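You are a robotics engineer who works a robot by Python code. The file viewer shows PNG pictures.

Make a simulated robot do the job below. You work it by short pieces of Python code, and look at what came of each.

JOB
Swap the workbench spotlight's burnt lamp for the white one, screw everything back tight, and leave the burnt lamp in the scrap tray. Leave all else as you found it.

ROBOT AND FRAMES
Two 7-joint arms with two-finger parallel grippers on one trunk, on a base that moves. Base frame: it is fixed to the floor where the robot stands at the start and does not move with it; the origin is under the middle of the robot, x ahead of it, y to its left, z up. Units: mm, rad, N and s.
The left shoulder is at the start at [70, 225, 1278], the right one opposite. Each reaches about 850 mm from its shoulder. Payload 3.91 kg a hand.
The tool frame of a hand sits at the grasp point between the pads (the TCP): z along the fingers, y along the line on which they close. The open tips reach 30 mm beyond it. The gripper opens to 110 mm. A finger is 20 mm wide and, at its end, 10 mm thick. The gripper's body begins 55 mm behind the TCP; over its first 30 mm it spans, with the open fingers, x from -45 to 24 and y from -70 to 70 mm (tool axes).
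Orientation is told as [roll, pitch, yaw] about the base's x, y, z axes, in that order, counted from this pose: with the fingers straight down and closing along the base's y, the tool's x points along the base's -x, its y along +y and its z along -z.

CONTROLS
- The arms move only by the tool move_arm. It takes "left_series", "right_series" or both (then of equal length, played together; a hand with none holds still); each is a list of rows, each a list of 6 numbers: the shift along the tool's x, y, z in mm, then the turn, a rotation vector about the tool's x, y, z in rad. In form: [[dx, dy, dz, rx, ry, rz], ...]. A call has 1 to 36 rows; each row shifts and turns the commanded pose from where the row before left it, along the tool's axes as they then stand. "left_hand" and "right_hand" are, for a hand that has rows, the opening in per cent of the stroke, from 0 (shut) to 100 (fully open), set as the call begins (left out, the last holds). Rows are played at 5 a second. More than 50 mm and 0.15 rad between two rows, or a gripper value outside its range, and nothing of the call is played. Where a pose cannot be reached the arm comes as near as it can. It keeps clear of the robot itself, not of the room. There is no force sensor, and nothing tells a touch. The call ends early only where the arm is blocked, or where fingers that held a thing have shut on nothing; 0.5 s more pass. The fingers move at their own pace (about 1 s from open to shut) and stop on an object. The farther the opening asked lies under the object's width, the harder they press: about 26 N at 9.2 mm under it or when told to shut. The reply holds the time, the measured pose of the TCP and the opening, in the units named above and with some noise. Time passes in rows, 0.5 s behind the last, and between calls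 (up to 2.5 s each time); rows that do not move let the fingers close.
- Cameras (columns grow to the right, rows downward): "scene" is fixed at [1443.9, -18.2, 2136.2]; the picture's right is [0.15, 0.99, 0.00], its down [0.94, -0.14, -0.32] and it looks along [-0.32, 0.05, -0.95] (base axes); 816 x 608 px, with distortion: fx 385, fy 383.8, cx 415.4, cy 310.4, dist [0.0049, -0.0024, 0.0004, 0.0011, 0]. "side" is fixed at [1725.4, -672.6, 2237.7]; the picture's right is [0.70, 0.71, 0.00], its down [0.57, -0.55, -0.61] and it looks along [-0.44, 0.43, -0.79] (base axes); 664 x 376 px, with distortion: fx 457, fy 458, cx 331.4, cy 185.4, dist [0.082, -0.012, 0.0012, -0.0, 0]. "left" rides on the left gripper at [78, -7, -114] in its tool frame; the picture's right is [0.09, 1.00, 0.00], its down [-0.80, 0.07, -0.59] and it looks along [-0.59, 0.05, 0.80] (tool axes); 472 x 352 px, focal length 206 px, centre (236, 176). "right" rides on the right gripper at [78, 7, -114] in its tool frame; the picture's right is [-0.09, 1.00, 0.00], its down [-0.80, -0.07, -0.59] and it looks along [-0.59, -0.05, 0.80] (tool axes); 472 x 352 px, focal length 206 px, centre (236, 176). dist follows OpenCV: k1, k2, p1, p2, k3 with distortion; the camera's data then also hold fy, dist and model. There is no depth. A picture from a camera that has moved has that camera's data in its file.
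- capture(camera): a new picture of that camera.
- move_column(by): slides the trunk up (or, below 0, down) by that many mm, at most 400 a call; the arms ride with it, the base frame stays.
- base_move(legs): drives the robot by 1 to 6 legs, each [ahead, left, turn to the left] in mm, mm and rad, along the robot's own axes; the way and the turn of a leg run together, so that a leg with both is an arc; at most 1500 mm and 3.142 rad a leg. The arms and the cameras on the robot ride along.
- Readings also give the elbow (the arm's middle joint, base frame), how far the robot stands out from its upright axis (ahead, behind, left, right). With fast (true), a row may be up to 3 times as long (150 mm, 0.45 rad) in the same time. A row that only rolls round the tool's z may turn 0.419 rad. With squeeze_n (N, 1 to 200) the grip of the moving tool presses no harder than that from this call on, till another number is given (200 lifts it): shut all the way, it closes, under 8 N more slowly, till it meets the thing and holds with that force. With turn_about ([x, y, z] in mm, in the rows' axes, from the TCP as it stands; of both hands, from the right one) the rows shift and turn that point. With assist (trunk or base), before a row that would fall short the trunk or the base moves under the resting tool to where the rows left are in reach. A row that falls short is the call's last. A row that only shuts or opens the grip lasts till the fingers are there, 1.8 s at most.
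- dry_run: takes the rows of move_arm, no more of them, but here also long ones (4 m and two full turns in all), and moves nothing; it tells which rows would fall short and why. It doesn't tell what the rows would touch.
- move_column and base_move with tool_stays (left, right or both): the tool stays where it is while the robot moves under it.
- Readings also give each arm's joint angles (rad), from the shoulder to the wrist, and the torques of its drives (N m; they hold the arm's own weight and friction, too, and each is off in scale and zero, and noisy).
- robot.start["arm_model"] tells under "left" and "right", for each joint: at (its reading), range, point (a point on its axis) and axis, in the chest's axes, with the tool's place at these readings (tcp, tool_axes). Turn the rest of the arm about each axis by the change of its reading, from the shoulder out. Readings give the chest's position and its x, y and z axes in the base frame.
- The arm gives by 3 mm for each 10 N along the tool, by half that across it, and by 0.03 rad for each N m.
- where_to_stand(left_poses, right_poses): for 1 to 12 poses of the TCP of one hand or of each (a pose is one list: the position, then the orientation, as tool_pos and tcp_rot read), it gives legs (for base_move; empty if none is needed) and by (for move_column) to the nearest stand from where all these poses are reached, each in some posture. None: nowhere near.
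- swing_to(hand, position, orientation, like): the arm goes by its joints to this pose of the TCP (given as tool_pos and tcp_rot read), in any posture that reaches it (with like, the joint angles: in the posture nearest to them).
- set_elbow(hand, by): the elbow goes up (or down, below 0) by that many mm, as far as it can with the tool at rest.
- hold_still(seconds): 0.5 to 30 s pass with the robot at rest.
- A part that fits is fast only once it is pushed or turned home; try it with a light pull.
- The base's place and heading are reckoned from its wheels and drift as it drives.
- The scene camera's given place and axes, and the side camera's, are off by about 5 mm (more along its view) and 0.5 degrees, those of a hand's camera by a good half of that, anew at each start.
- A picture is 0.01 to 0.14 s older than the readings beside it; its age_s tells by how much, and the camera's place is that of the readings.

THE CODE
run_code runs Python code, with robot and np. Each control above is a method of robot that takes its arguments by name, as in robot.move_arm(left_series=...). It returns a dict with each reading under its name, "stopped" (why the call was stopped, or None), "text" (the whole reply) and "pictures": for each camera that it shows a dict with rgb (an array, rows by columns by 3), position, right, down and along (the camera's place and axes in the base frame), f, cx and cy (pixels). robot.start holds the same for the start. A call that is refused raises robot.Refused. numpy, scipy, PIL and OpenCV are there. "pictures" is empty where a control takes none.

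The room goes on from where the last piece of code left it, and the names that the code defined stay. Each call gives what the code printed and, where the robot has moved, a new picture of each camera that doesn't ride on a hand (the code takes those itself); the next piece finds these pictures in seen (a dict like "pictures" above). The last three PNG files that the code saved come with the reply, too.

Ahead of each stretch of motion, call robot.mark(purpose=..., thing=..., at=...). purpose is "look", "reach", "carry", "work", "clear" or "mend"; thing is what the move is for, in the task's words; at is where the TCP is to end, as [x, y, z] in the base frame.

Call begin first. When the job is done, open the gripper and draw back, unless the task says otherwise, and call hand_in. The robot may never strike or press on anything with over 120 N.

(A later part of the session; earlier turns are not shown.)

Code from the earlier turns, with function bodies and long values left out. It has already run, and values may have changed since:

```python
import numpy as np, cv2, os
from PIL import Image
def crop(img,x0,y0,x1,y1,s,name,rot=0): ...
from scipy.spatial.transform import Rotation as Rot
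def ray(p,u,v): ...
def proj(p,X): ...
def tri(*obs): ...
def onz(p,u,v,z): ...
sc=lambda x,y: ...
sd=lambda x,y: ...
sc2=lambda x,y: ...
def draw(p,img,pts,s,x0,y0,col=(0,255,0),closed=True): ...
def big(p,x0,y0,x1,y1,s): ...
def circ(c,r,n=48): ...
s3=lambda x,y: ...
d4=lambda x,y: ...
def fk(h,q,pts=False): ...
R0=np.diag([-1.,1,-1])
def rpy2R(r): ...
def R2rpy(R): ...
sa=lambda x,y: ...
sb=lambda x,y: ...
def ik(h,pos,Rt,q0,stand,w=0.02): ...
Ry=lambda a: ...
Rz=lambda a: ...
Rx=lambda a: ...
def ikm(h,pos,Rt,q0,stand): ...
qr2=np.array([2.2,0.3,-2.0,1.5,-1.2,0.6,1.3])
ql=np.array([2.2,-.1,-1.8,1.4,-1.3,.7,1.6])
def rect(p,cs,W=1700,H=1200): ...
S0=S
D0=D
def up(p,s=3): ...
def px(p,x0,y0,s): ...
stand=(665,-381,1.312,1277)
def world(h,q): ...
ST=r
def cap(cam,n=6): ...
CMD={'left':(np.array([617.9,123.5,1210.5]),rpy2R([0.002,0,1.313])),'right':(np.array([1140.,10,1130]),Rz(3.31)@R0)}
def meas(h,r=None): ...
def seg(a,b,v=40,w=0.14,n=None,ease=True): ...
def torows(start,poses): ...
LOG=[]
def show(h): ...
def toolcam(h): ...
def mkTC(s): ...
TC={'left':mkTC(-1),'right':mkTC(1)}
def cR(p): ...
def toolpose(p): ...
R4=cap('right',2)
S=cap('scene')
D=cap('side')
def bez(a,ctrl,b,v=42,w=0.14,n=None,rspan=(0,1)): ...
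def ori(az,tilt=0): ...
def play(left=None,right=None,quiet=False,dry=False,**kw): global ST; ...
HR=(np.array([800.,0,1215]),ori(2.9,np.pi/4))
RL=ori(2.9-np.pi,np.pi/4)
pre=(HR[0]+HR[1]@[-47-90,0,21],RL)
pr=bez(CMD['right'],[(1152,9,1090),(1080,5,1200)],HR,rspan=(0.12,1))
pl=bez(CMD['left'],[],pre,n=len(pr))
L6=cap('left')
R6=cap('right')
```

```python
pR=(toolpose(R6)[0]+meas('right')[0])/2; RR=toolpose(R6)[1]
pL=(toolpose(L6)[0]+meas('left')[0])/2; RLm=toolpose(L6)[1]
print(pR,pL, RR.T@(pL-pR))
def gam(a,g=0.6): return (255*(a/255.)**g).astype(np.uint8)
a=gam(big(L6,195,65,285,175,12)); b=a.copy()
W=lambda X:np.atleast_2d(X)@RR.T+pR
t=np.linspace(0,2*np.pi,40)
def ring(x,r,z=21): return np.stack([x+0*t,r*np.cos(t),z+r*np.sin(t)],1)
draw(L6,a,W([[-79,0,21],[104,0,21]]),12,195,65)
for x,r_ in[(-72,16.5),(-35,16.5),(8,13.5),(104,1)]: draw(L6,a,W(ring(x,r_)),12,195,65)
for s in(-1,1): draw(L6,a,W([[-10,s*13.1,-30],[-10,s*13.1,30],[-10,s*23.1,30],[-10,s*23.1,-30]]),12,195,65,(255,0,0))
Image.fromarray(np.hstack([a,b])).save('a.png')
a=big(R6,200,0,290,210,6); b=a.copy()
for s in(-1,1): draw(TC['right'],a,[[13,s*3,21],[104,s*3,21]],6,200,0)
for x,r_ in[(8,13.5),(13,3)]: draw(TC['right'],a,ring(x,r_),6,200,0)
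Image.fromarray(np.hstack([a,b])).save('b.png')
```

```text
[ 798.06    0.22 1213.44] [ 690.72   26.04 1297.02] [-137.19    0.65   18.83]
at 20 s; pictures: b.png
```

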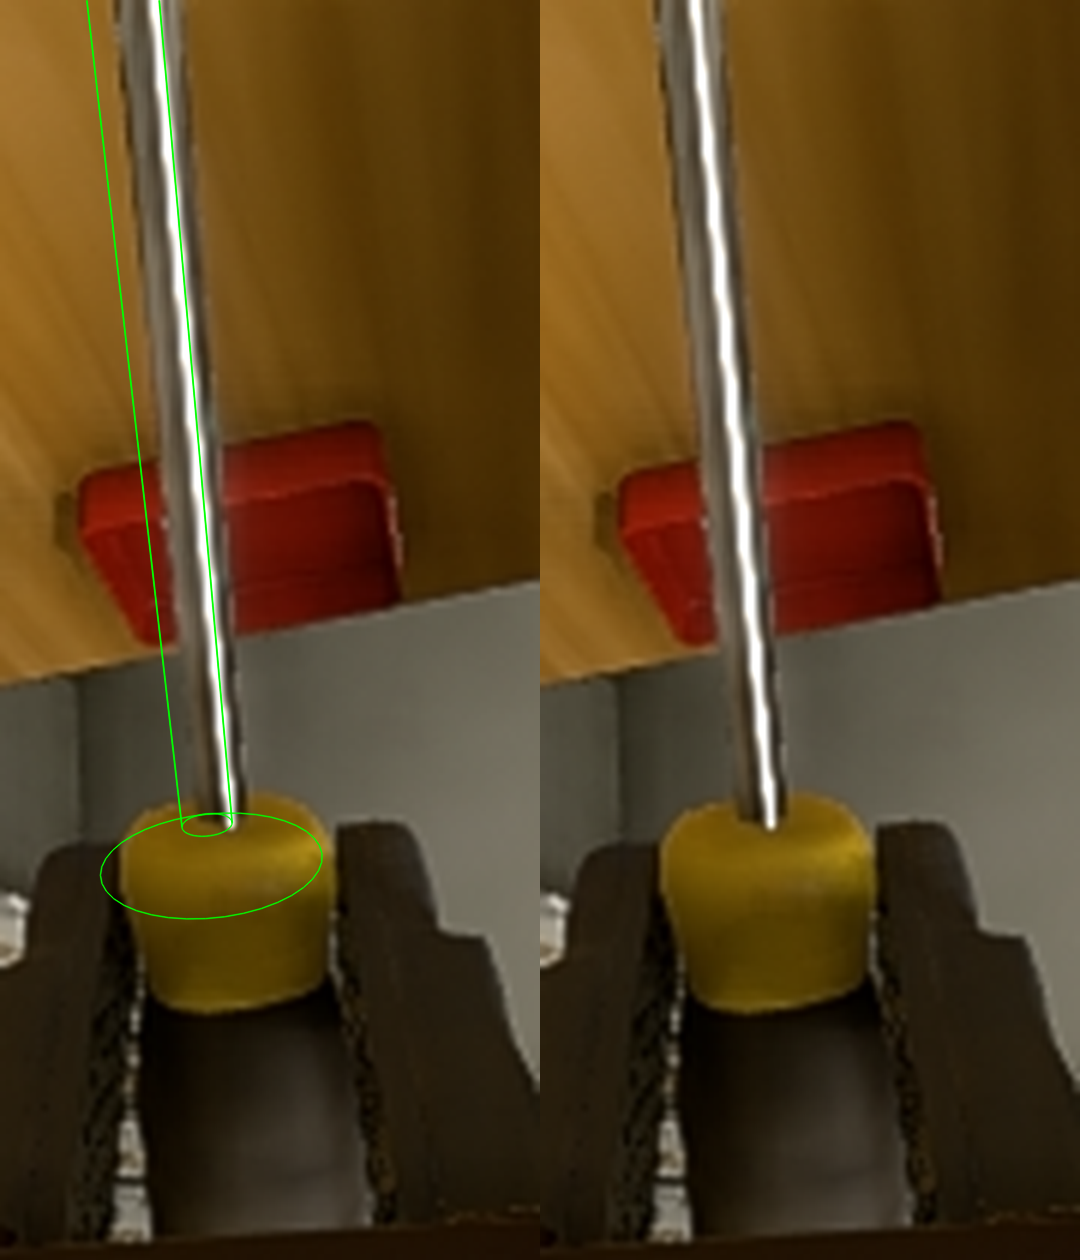

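View /workdir/runs/start0/a.png

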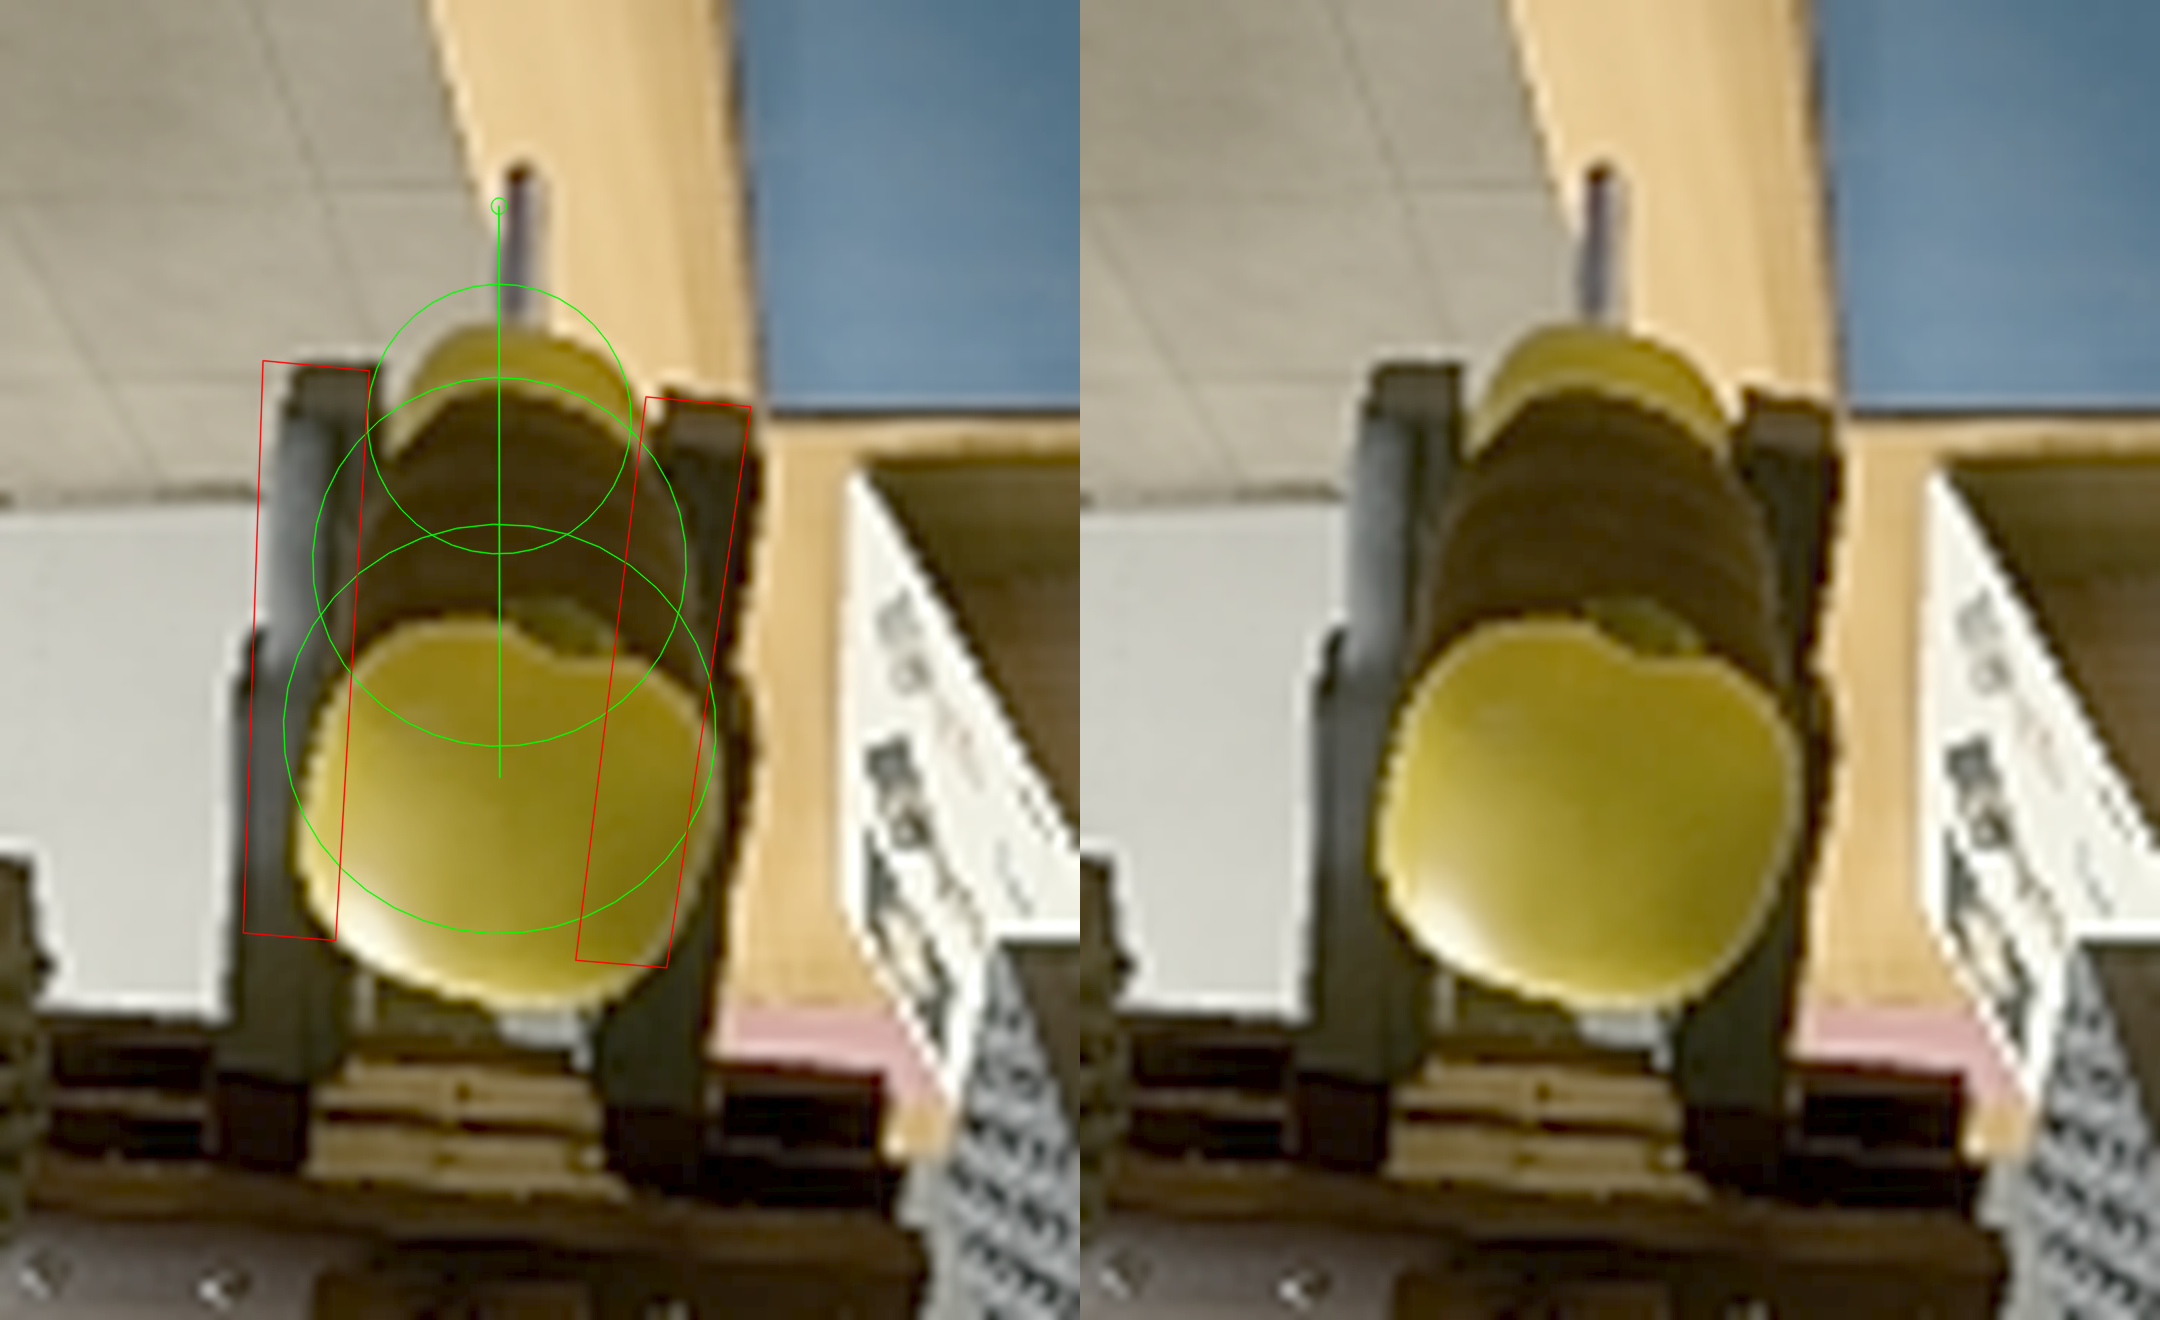

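```python
def onplane(p,u,v,p0,n):
    o,d=ray(p,u,v); return o+d*((np.array(p0)-o)@n)/(d@n)
k=px(L6,195,65,12)
for n,xy,x in [('butt',(510,812),-72),('tip',(520,165),104),('shaft',(522,300),50),('fing',(335,362),-10),('fing',(705,392),-10)]:
    print(n,RR.T@(onplane(*k(*xy),pR+RR@[x,0,0],RR[:,0])-pR))
sl=0.066
zL=RR@[np.cos(sl),0,np.sin(sl)]; yL=-RR[:,1]; RG=np.stack([np.cross(yL,zL),yL,zL],1)
pG=pR+RR@[-48,0,15.6]
print(pG,R2rpy(RG),R2rpy(RL))
dR=CMD['left'][1]@RLm.T; dp=CMD['left'][0]-pL
HL=(pG+dp,dR@RG)
robot.mark(purpose='reach',thing='screwdriver',at=[float(x) for x in HL[0]])
r=play(left=bez(CMD['left'],[HL[0]-zL*65],HL,v=22,rspan=(0,0.4)))
L7=cap('left'); Image.fromarray(gam(big(L7,150,60,330,230,6))).save('a.png')
```

```text
butt [-72.    -1.39  15.1 ]
tip [104.    -2.38  26.25]
shaft [50.   -2.56 22.73]
fing [-10.    16.32  30.46]
fing [-10.   -18.65  30.92]
[ 754.37   10.96 1236.3 ] [-0.01 -0.72 -0.24] [-0.   -0.79 -0.24]
left t 22.0 pos [ 756.1    9.1 1236.8] err [ 0.93 -2.55  0.49] rot err(mrad) [-5. -1.  0.] gap 60.6 
   q [2.325, 0.848, -1.895, 2.128, -0.679, 0.62, 1.719] tau [11.94, -2.42, 8.46, -4.85, 1.03, 0.0, -0.28]
at 22 s; pictures: scene, side, a.png
```

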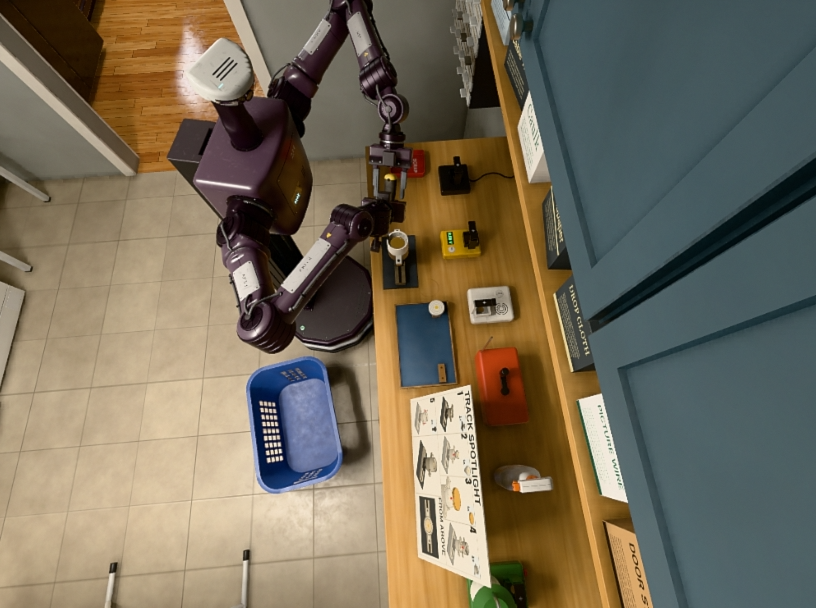

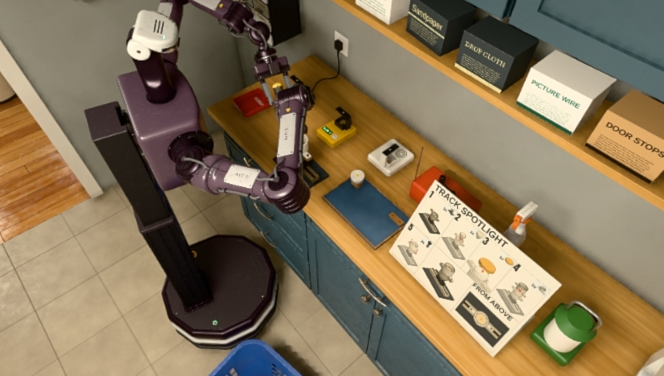

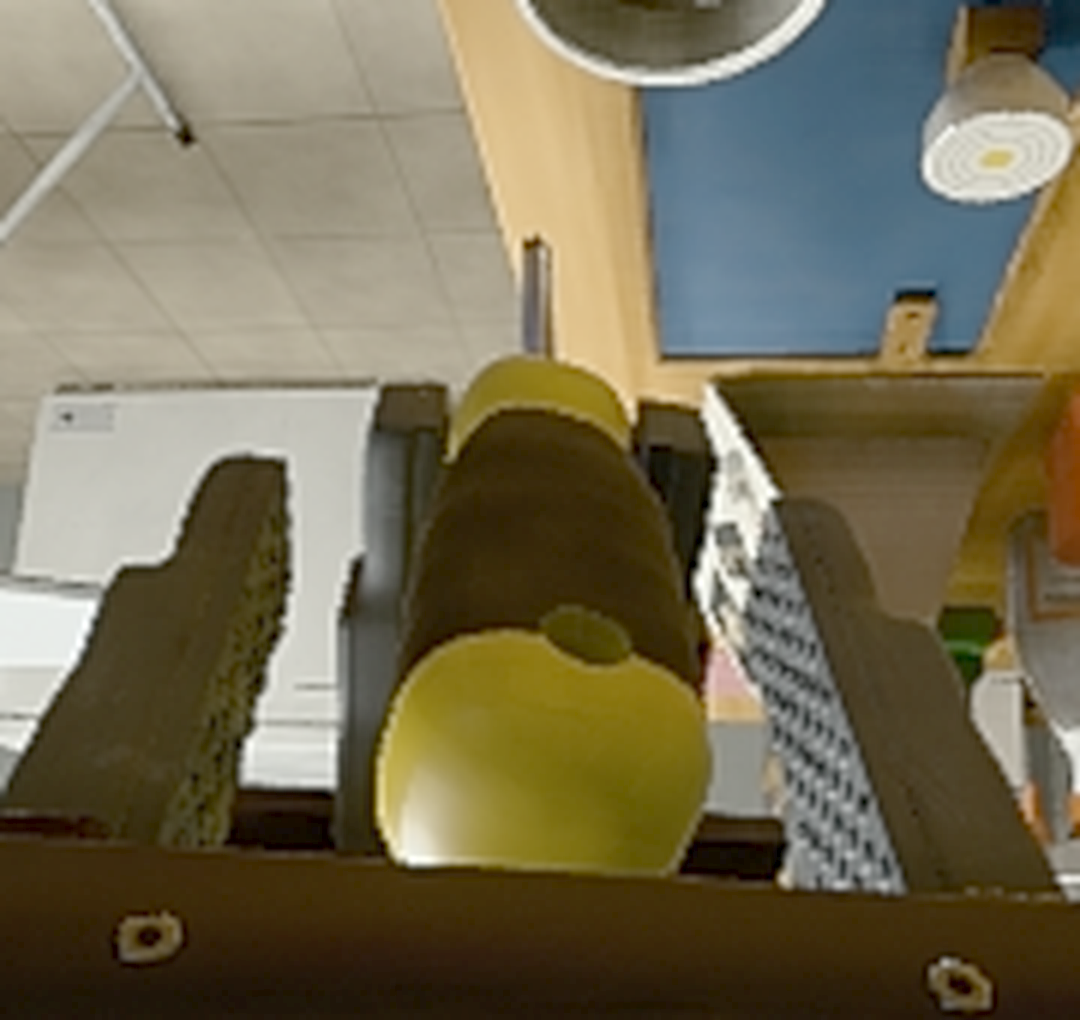

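```python
a=gam(big(L7,170,85,310,215,9))
T=TC['left']
draw(T,a,[[0,0,-31],[0,0,152]],9,170,85)
for z,r_ in[(-24,15.3),(56,13),(152,1),(143,2.9)]: draw(T,a,circ([0,0,z],r_),9,170,85)
for s in(-1,1): draw(T,a,[[10,s*30.3,-30],[10,s*30.3,30],[-10,s*30.3,30],[-10,s*30.3,-30]],9,170,85,(255,0,0))
Image.fromarray(a).save('a.png')
print(toolpose(L7)[0])
```

```text
[ 756.03    8.78 1235.24]
at 22 s; pictures: a.png
```

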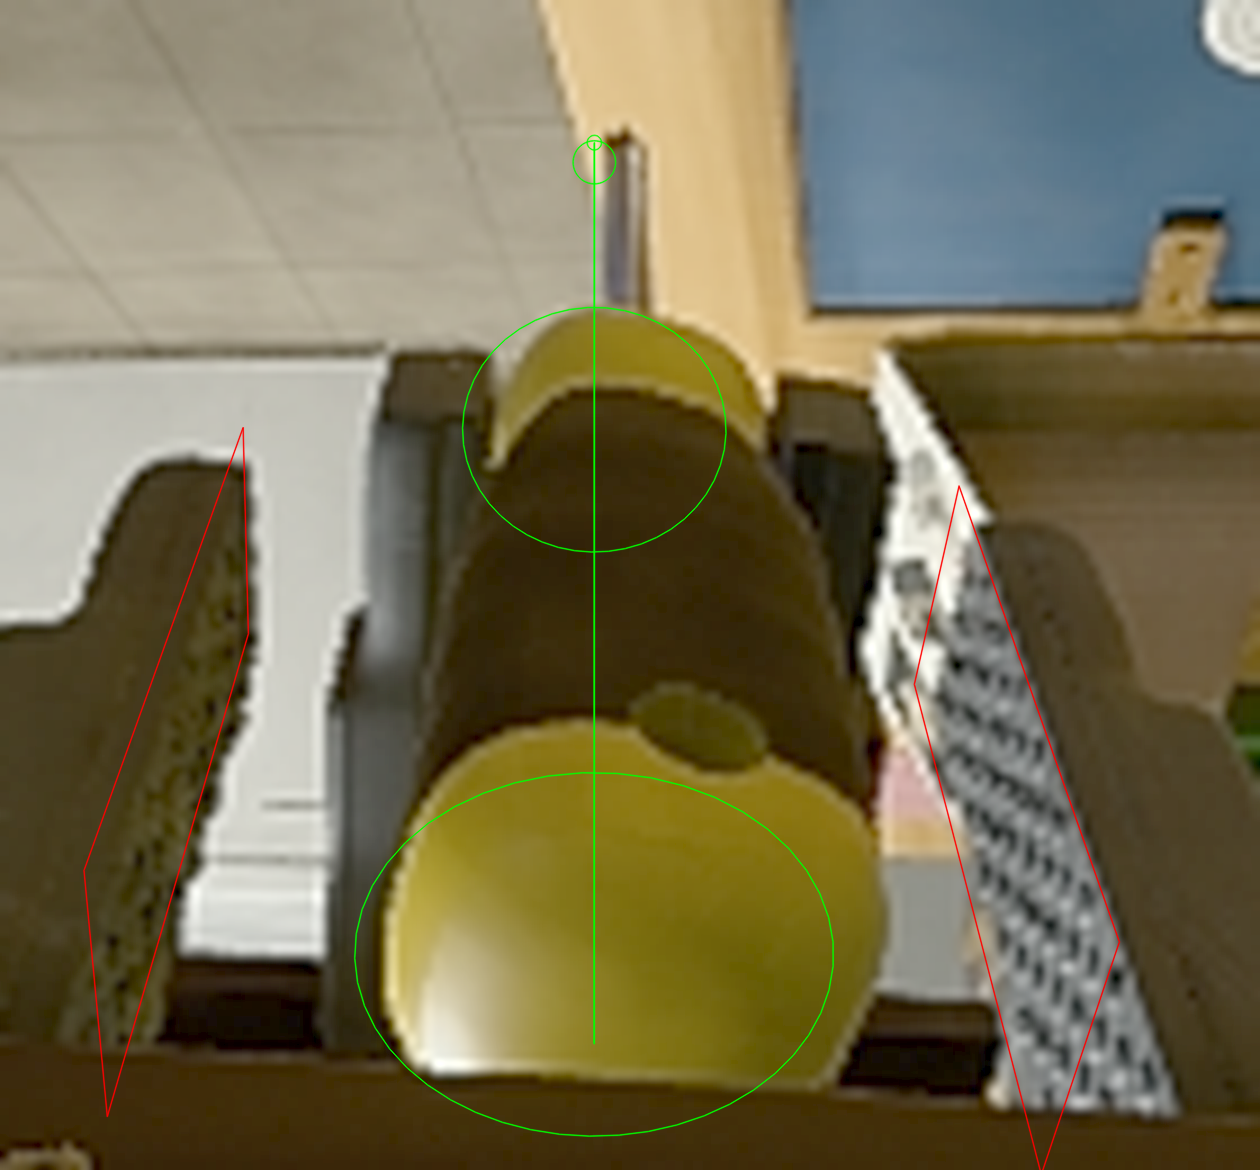

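```python
HL=(CMD['left'][0]+CMD['left'][1]@[1.2,1.8,0],CMD['left'][1])
r=play(left=[HL]*4,left_hand=0)
show('right')
L8=cap('left')
def ovl(p,gap):
    a=gam(big(p,170,85,310,215,7)); T=TC['left']
    draw(T,a,[[0,0,-31],[0,0,152]],7,170,85)
    for z,r_ in[(-24,15.3),(56,13),(152,1)]: draw(T,a,circ([0,0,z],r_),7,170,85)
    return a
Image.fromarray(ovl(L8,30)).save('a.png')
```

```text
left t 23.1 pos [ 753.5   11.4 1236.1] err [-1.23 -2.22  0.57] rot err(mrad) [-3.  2.  2.] gap 33.2 
   q [2.325, 0.853, -1.899, 2.124, -0.686, 0.625, 1.709] tau [11.35, -3.05, 8.77, -5.4, 1.32, -0.24, -0.29]
right t 23.1 pos [ 798.5    0.3 1213.6] err [-1.5  0.3 -1.4] rot err(mrad) [ 2.  1. -1.] gap 26.3 
   q [2.08, 0.988, -1.719, 2.15, -0.792, 0.588, 1.534] tau [12.57, -3.15, 7.34, -3.12, 1.54, 0.35, 0.11]
at 23 s; pictures: scene, side, a.png
```

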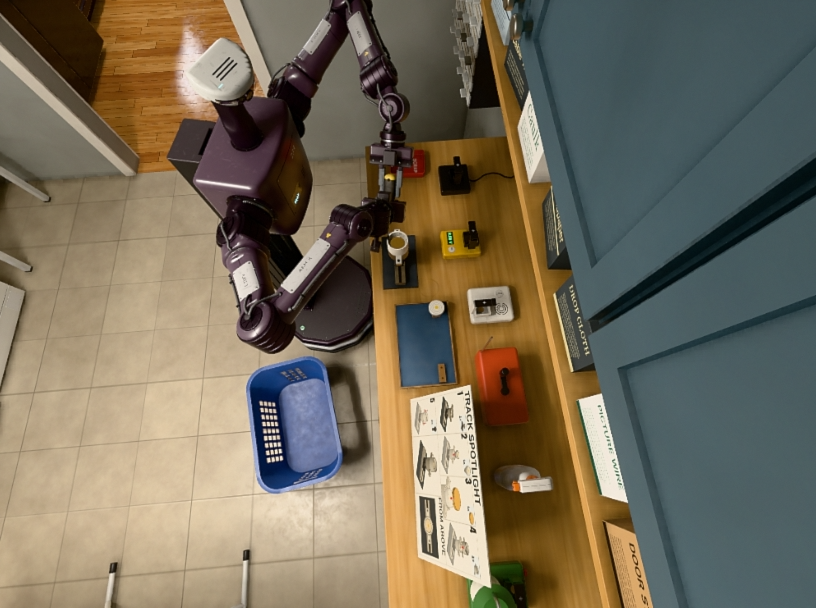

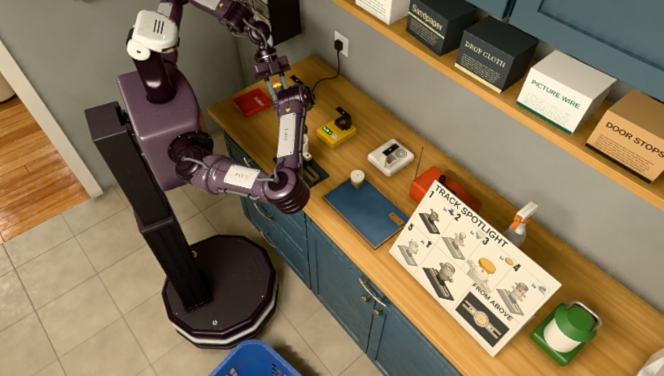

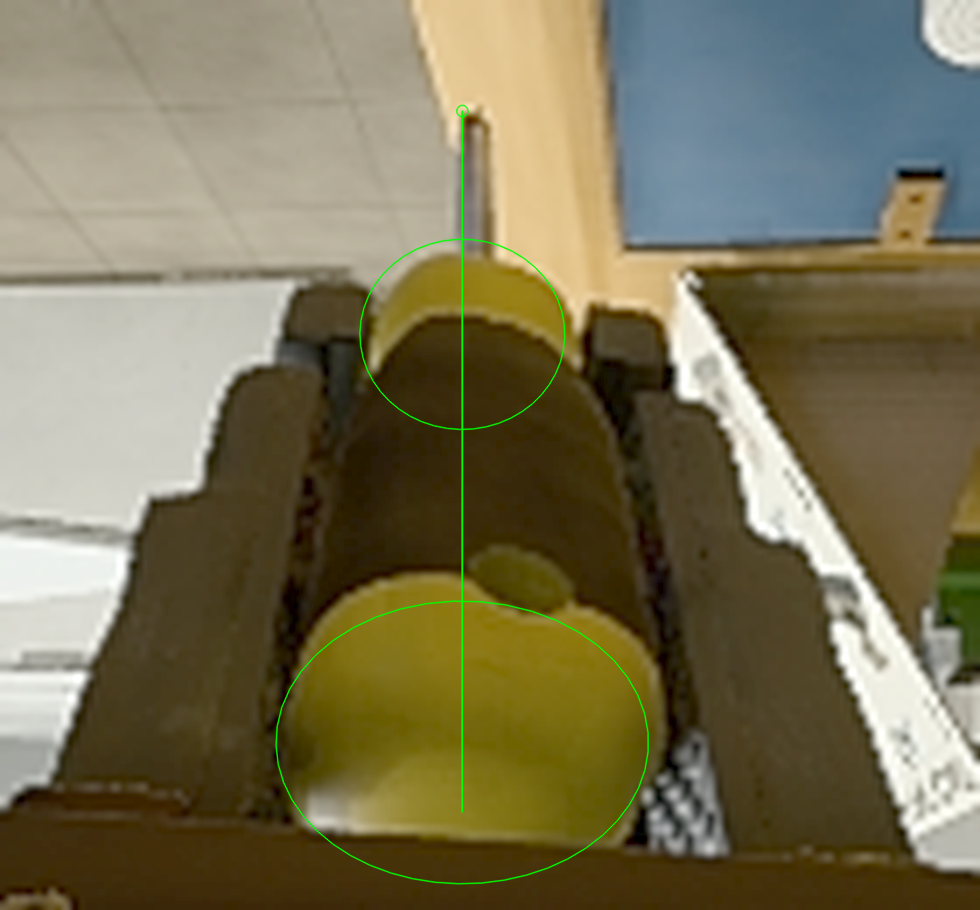

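```python
s1=np.array([779,22,1036.]); s2=np.array([882,17,1036.]); cc=(s1+s2)/2
def boxpts(x0,x1,y0,y1,z0,z1,n=(3,7,3)):
    return np.array(np.meshgrid(np.linspace(x0,x1,n[0]),np.linspace(y0,y1,n[1]),np.linspace(z0,z1,n[2]))).reshape(3,-1).T
def handpts(g):
    return np.vstack([boxpts(-10,10,-g/2-10,g/2+10,10,30),boxpts(-11,11,-g/2-17,g/2+17,-55,10),boxpts(-24,24,-70,70,-85,-55),boxpts(-45,-24,-20,20,-90,-55,(2,3,2)),boxpts(-32,32,-65,65,-125,-85),boxpts(-45,45,-45,45,-230,-125,(3,3,4)),boxpts(65,105,-10,25,-145,-105,(2,2,2))])
HP=handpts(45)
def clear(p,Rm):
    X=HP@Rm.T+p; c=[]
    for s in(s1,s2):
        rr=np.linalg.norm(X[:,:2]-s[:2],axis=1)
        for rad,z0 in[(3,1030),(17,1122),(38,1155),(75,1240),(108,1285)]:
            c.append(np.hypot(np.maximum(rr-rad,0),np.maximum(z0-X[:,2],0)).min())
    rr=np.linalg.norm(X[:,:2]-cc[:2],axis=1)
    return min(min(c),10+np.hypot(np.maximum(rr-34,0),np.maximum(X[:,2]-1075,0)).min(),X[:,2].min()-960)
def vis(p,Rm,s):
    t=TC['right']; Xt=Rm.T@(s-p); c=cR(t).T@(Xt-t['position'])
    if c[2]<20: return 0
    u=235.5+206*c[0]/c[2]; v=175.5+206*c[1]/c[2]
    if not(30<u<442 and 30<v<170): return 0
    if abs(u-238)<100 and v>105: return 0
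    cam=p+Rm@t['position']; ts=np.linspace(0,1,60)[:,None]; Q=s+(cam-s)*ts
    if np.any((np.linalg.norm(Q[:,:2]-cc[:2],axis=1)<39)&(Q[:,2]<1078)): return 0
    el=np.arcsin((cam-s)[2]/np.linalg.norm(cam-s))
    if el<0.2: return 0
    return 206/c[2]*np.sqrt(np.linalg.norm(c)/c[2])*np.cos(el)**.5
rng=np.random.default_rng(0); res=[]
for i in range(120000):
    x=rng.uniform([780,-160,1030,1.6,0.2,-1.2],[1020,60,1200,3.3,1.5,1.2]); Rm=ori(x[3],x[4])@Rz(x[5])
    v2=vis(x[:3],Rm,s2)
    if v2<1.2: continue
    if clear(x[:3],Rm)<42: continue
    res.append((v2,vis(x[:3],Rm,s1),x))
print(len(res))
qn=np.array(ST['right_joint angles'])
for key in (lambda a:-(a[0]+2*a[1]),lambda a:-a[0]):
    n=0
    for v2,v1,x in sorted(res,key=key)[:120]:
        q,m=ikm('right',x[:3],ori(x[3],x[4])@Rz(x[5]),qn,stand)
        if m>0.03 and abs(q[6])<2.9:
            print(round(v2,2),round(v1,2),x,q,m); n+=1
            if n>5: break
    print()
```

```text
638
1.98 0 [ 894.07 -102.63 1046.67    3.12    0.81   -0.55] [ 1.47  1.41 -1.61  2.26 -0.97  0.55  0.18] 0.25
1.89 0 [1016.01    3.24 1043.08    1.94    0.46    0.88] [ 1.93  1.31 -1.97  2.17 -1.03 -0.05  2.66] 0.35
1.75 0 [1013.49   34.37 1086.63    1.92    1.04    0.21] [ 1.45  1.62 -1.69  2.28 -0.34 -0.1   1.67] 0.24
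1.74 0 [1008.56   53.91 1054.8     2.19    0.7     0.57] [ 1.61  1.33 -1.68  2.02 -0.81  0.1   1.98] 0.49
1.71 0 [1013.03   14.58 1128.56    1.81    1.24   -0.13] [ 1.52  1.79 -1.83  2.43 -0.09 -0.18  1.27] 0.09
1.7 0 [ 931.25 -126.85 1069.46    3.18    0.83   -0.58] [ 1.83  1.52 -1.89  2.25 -1.09  0.72  0.01] 0.26

1.98 0 [ 894.07 -102.63 1046.67    3.12    0.81   -0.55] [ 1.47  1.41 -1.61  2.26 -0.97  0.55  0.18] 0.25
1.89 0 [1016.01    3.24 1043.08    1.94    0.46    0.88] [ 1.93  1.31 -1.97  2.17 -1.03 -0.05  2.66] 0.35
1.75 0 [1013.49   34.37 1086.63    1.92    1.04    0.21] [ 1.45  1.62 -1.69  2.28 -0.34 -0.1   1.67] 0.24
1.74 0 [1008.56   53.91 1054.8     2.19    0.7     0.57] [ 1.61  1.33 -1.68  2.02 -0.81  0.1   1.98] 0.49
1.71 0 [1013.03   14.58 1128.56    1.81    1.24   -0.13] [ 1.52  1.79 -1.83  2.43 -0.09 -0.18  1.27] 0.09
1.7 0 [ 931.25 -126.85 1069.46    3.18    0.83   -0.58] [ 1.83  1.52 -1.89  2.25 -1.09  0.72  0.01] 0.26
at 23 s; pictures: none, as the robot has not moved
```

```python
OBS=(np.array([890,-108,1052.]),ori(3.1,0.83)@Rz(-0.45))
print(vis(*OBS,s2),clear(*OBS),ikm('right',*OBS,qn,stand),OBS[0]+OBS[1]@TC['right']['position'])
pr=[CMD['right']]*2+bez(CMD['right'],[HR[0]-HR[1][:,2]*100,(900,-150,1260)],OBS,rspan=(0.2,1))
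from scipy.spatial import cKDTree
drvpts=np.vstack([circ([0,0,z],17 if z<63 else 3,9) for z in np.arange(-31,153,6)])
LP=np.vstack([handpts(33),drvpts])
for az in (-0.24,1.0,-2,-4): print(az,ikm('left',s2+[0,0,175],ori(az),ql,stand),ikm('left',s1+[0,0,175],ori(az),ql,stand))
```

```text
1.9094715662970931 43.46930412153439 (array([ 1.2 ,  1.43, -1.31,  2.29, -0.99,  0.54,  0.31]), np.float64(0.22)) [1024.59  -85.86 1074.89]
-0.24 (array([ 2.48, -0.2 , -2.07,  1.37, -1.04,  1.01,  1.64]), np.float64(0.2)) (array([ 2.55,  0.13, -2.07,  1.75, -1.04,  0.9 ,  1.63]), np.float64(0.41))
1.0 (array([ 2.48, -0.2 , -2.07,  1.37, -1.04,  1.01,  2.88]), np.float64(0.2)) (array([ 2.55,  0.13, -2.07,  1.75, -1.04,  0.9 ,  2.87]), np.float64(0.41))
-2 (array([ 2.48, -0.2 , -2.07,  1.37, -1.04,  1.01, -0.12]), np.float64(0.2)) (array([ 2.55,  0.13, -2.07,  1.75, -1.04,  0.9 , -0.13]), np.float64(0.41))
-4 (array([ 2.37, -0.4 , -2.43,  0.91, -1.47,  1.56,  3.  ]), -118) (array([ 2.55, -0.4 , -2.56,  1.18, -1.47,  1.64,  3.  ]), -102)
at 23 s; pictures: none, as the robot has not moved
```

```python
TIP=np.array([0,0,152.])
def at(pose,off): return (pose[0]+pose[1]@np.array(off,float),pose[1])
def viaoff(path,off): return [at(p,-np.array(off,float)) for p in path]
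def mind(pl,pr,g=50): return round(cKDTree(LP@pl[1].T+pl[0]).query(handpts(g)@pr[1].T+pr[0])[0].min())
pl=viaoff(bez(at(CMD['left'],TIP),[(886,10,1120)],(s2+[1,0,30],ori(-1.7))),TIP)
k0=len(pr)-5; pl=[CMD['left']]*k0+pl
prr=pr+[pr[-1]]*(len(pl)-len(pr))
print(len(pl),[mind(a,b) for a,b in zip(pl,prr)])
print([round(np.hypot(np.maximum(np.linalg.norm((X:=handpts(50)@b[1].T+b[0])[:,:2]-cc[:2],axis=1)-34,0),np.maximum(X[:,2]-1075,0)).min()) for b in pr])
print(robot.dry_run(left_series=torows(CMD['left'],pl),right_series=torows(CMD['right'],prr))['text'])
```

```text
22 [1, 1, 4, 22, 46, 64, 77, 71, 71, 73, 69, 63, 62, 62, 63, 65, 65, 66, 67, 67, 67, 65]
[112, 112, 126, 140, 148, 142, 124, 102, 82, 71, 67, 63]
every row is in reach
at 23 s; pictures: scene, side
```

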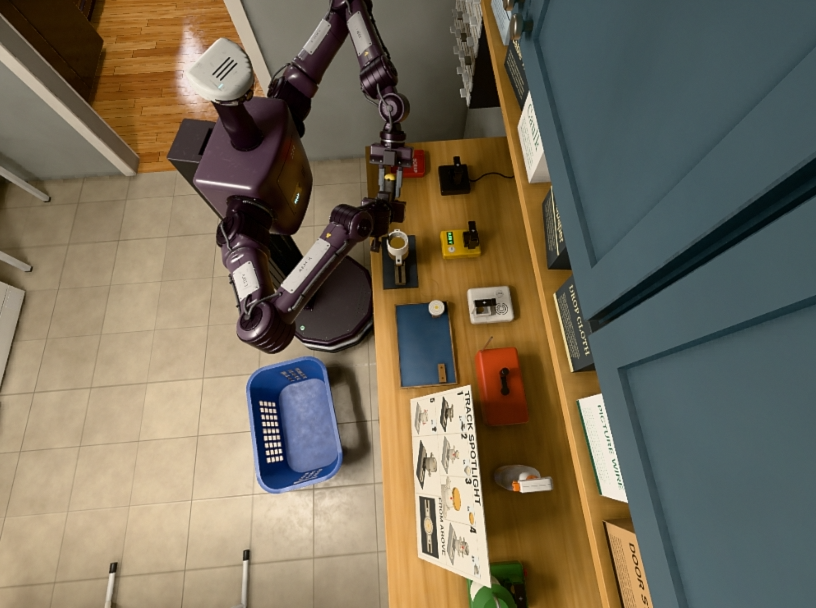

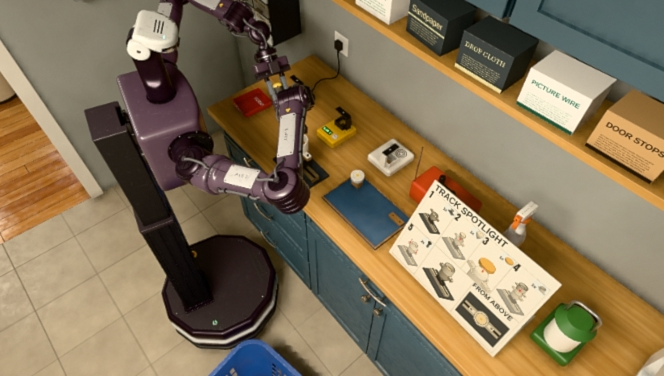

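```python
HO=dict(CMD)
robot.mark(purpose='carry',thing='screwdriver',at=[float(x) for x in pl[-1][0]])
r=play(left=[pl[0]]+pl,right=[pr[0]]+pr,right_hand=45)
L9=cap('left'); R9=cap('right'); 
for p in (L9,R9): p['st']=ST
Image.fromarray(up(L9)).save('a.png'); Image.fromarray(up(R9)).save('b.png')
```

```text
left t 29.3 pos [ 880.6   14.3 1218.6] err [-2.4 -2.7  0.6] rot err(mrad) [-7. -2.  4.] gap 33.2 
   q [2.644, -0.225, -2.239, 1.461, -0.604, 1.122, 0.471] tau [12.97, 8.9, 2.58, -7.93, -0.16, -0.01, -0.24]
right t 29.3 pos [ 889.1 -109.3 1049.8] err [-0.9 -1.3 -2.2] rot err(mrad) [-2.  0. -1.] gap 49.3 
   q [1.929, 1.429, -2.086, 2.307, -0.864, 0.567, 0.342] tau [8.53, -3.26, 6.75, 1.24, 1.07, 0.46, 0.11]
at 29 s; pictures: scene, side, a.png, b.png
```

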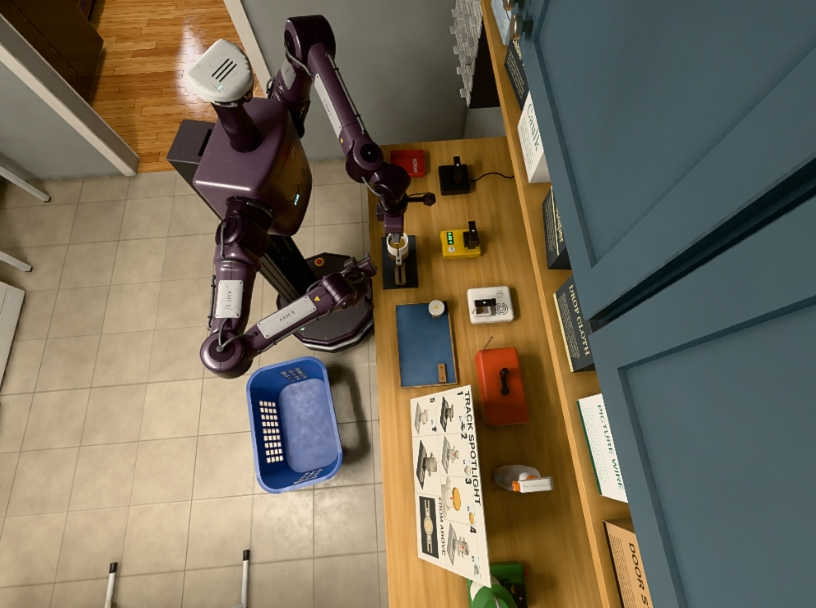

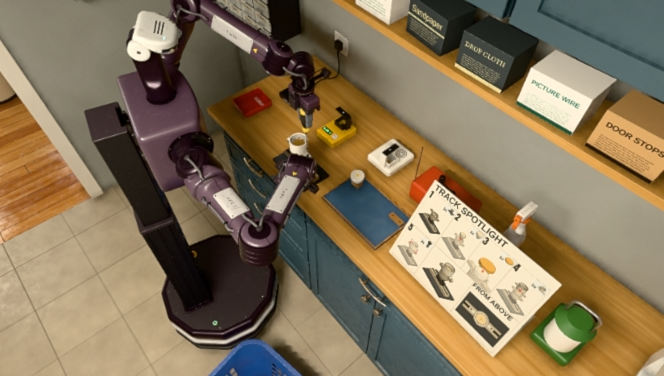

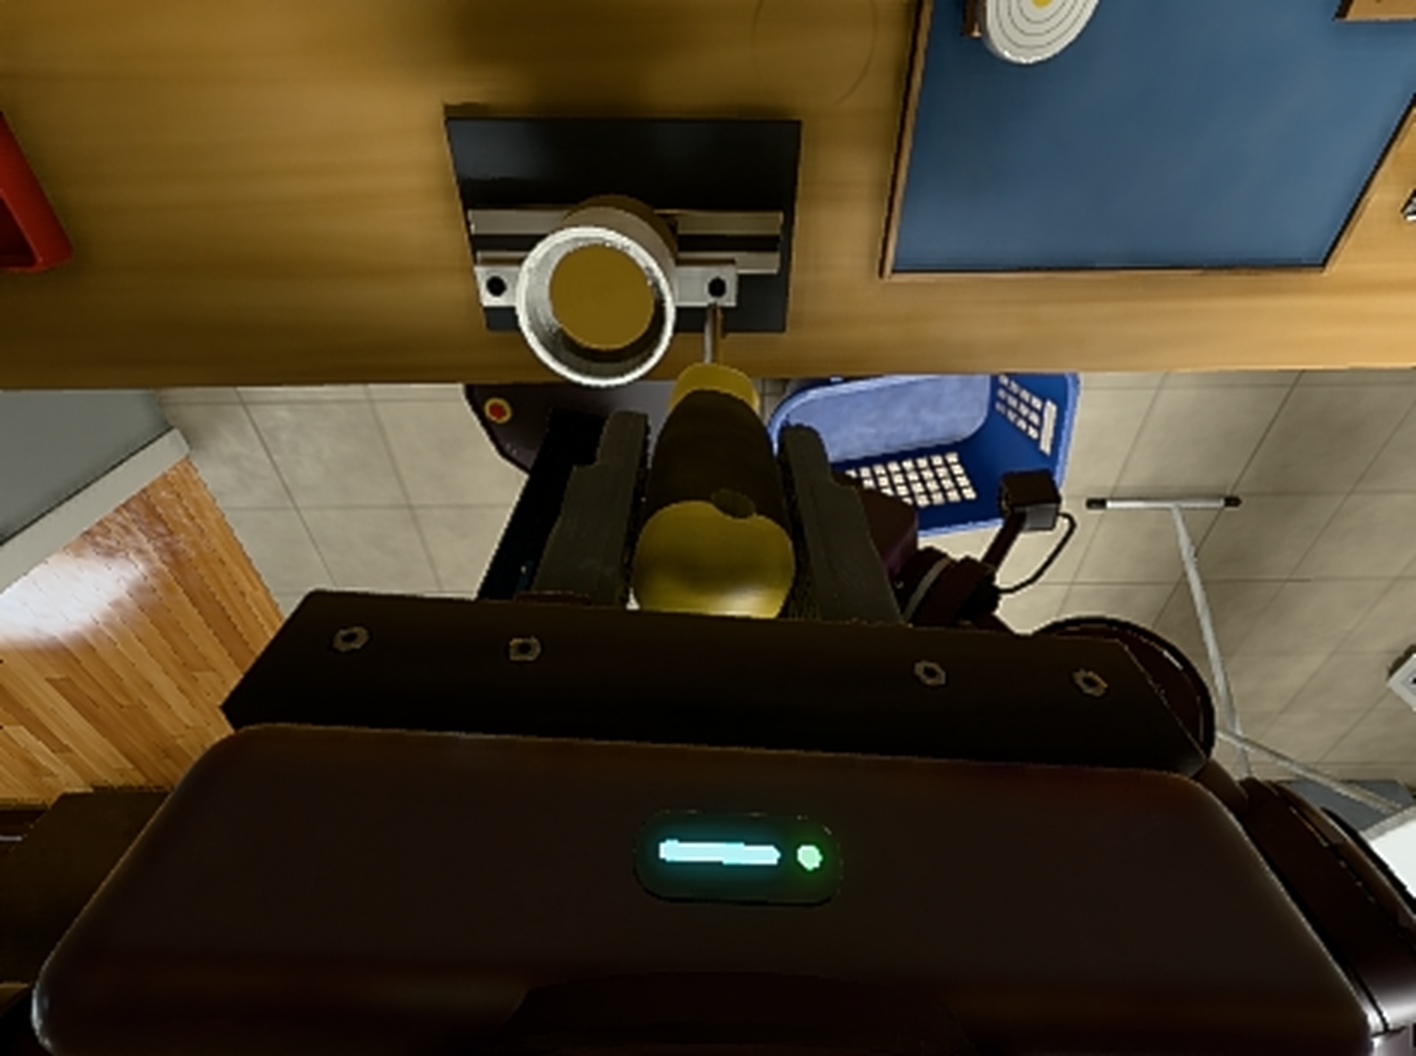

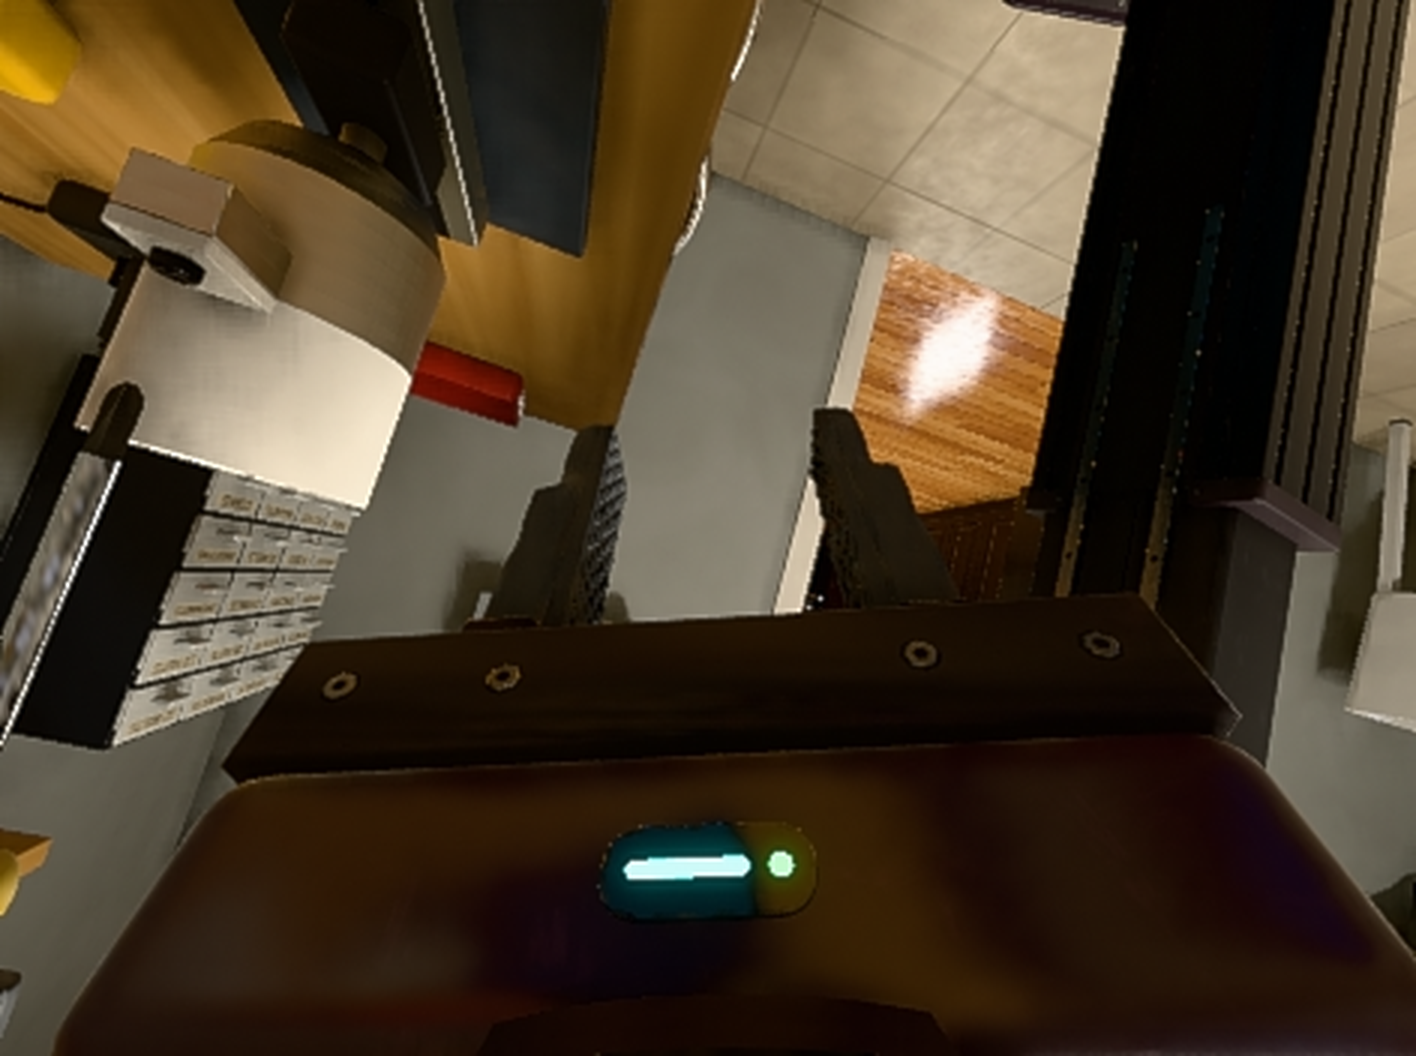

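```python
def plane_view(p,o,ex,ey,xr,yr,s,grid=None,g=0.7):
    xs=np.arange(xr[0],xr[1],1/s)+.5/s; ys=np.arange(yr[1],yr[0],-1/s)-.5/s
    X=np.array(o,float)+xs[None,:,None]*np.array(ex)+ys[:,None,None]*np.array(ey)
    c=(X-p['position'])@cR(p); u=p['cx']+p['f']*c[...,0]/c[...,2]; v=p['cy']+p.get('fy',p['f'])*c[...,1]/c[...,2]
    im=gam(cv2.remap(p['rgb'],u.astype(np.float32),v.astype(np.float32),cv2.INTER_CUBIC),g)
    if grid:
        ov=im.copy()
        for x in np.arange(np.ceil(xr[0]/grid)*grid,xr[1],grid):
            i=int(round((x-xr[0])*s)); cv2.line(ov,(i,0),(i,len(ys)),(0,255,0) if x==0 else (0,255,255),1); cv2.putText(im,'%g'%x,(i+2,12),0,.4,(0,255,0))
        for y in np.arange(np.ceil(yr[0]/grid)*grid,yr[1],grid):
            j=int(round((yr[1]-y)*s)); cv2.line(ov,(0,j),(len(xs),j),(0,255,0) if y==0 else (0,255,255),1); cv2.putText(im,'%g'%y,(2,j-2),0,.4,(0,255,0))
        im=cv2.addWeighted(im,.65,ov,.35,0)
    return im
def sidev(p,o,xr=(-20,20),yr=(-20,50),s=12,grid=5,g=0.6):
    d=np.array(o)-p['position']; d[2]=0; d/=np.linalg.norm(d); ex=np.cross(d,[0,0,1])
    return plane_view(p,o,ex,[0,0,1],xr,yr,s,grid,g)
def topv(p,o,xr=(-20,20),yr=(-20,20),s=12,grid=5,g=0.7): return plane_view(p,o,[1,0,0],[0,1,0],xr,yr,s,grid,g)
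def sv(name,*ims,ax=1):
    H=max(i.shape[1-ax] for i in ims)
    ims=[np.pad(i,((0,H-i.shape[0]),(0,4),(0,0)) if ax==1 else ((0,4),(0,H-i.shape[1]),(0,0))) for i in ims]
    Image.fromarray(np.concatenate(ims,ax)).save(name)
R9=cap('right',16); L9=cap('left',16); R9['st']=L9['st']=ST
sv('a.png',sidev(R9,s2,s=14),sidev(R9,s2,s=14,grid=None,g=0.4))
sv('b.png',topv(L9,[830,20,1033],(-70,70),(-45,40),10,10))
```

```text
at 29 s; pictures: a.png, b.png
```

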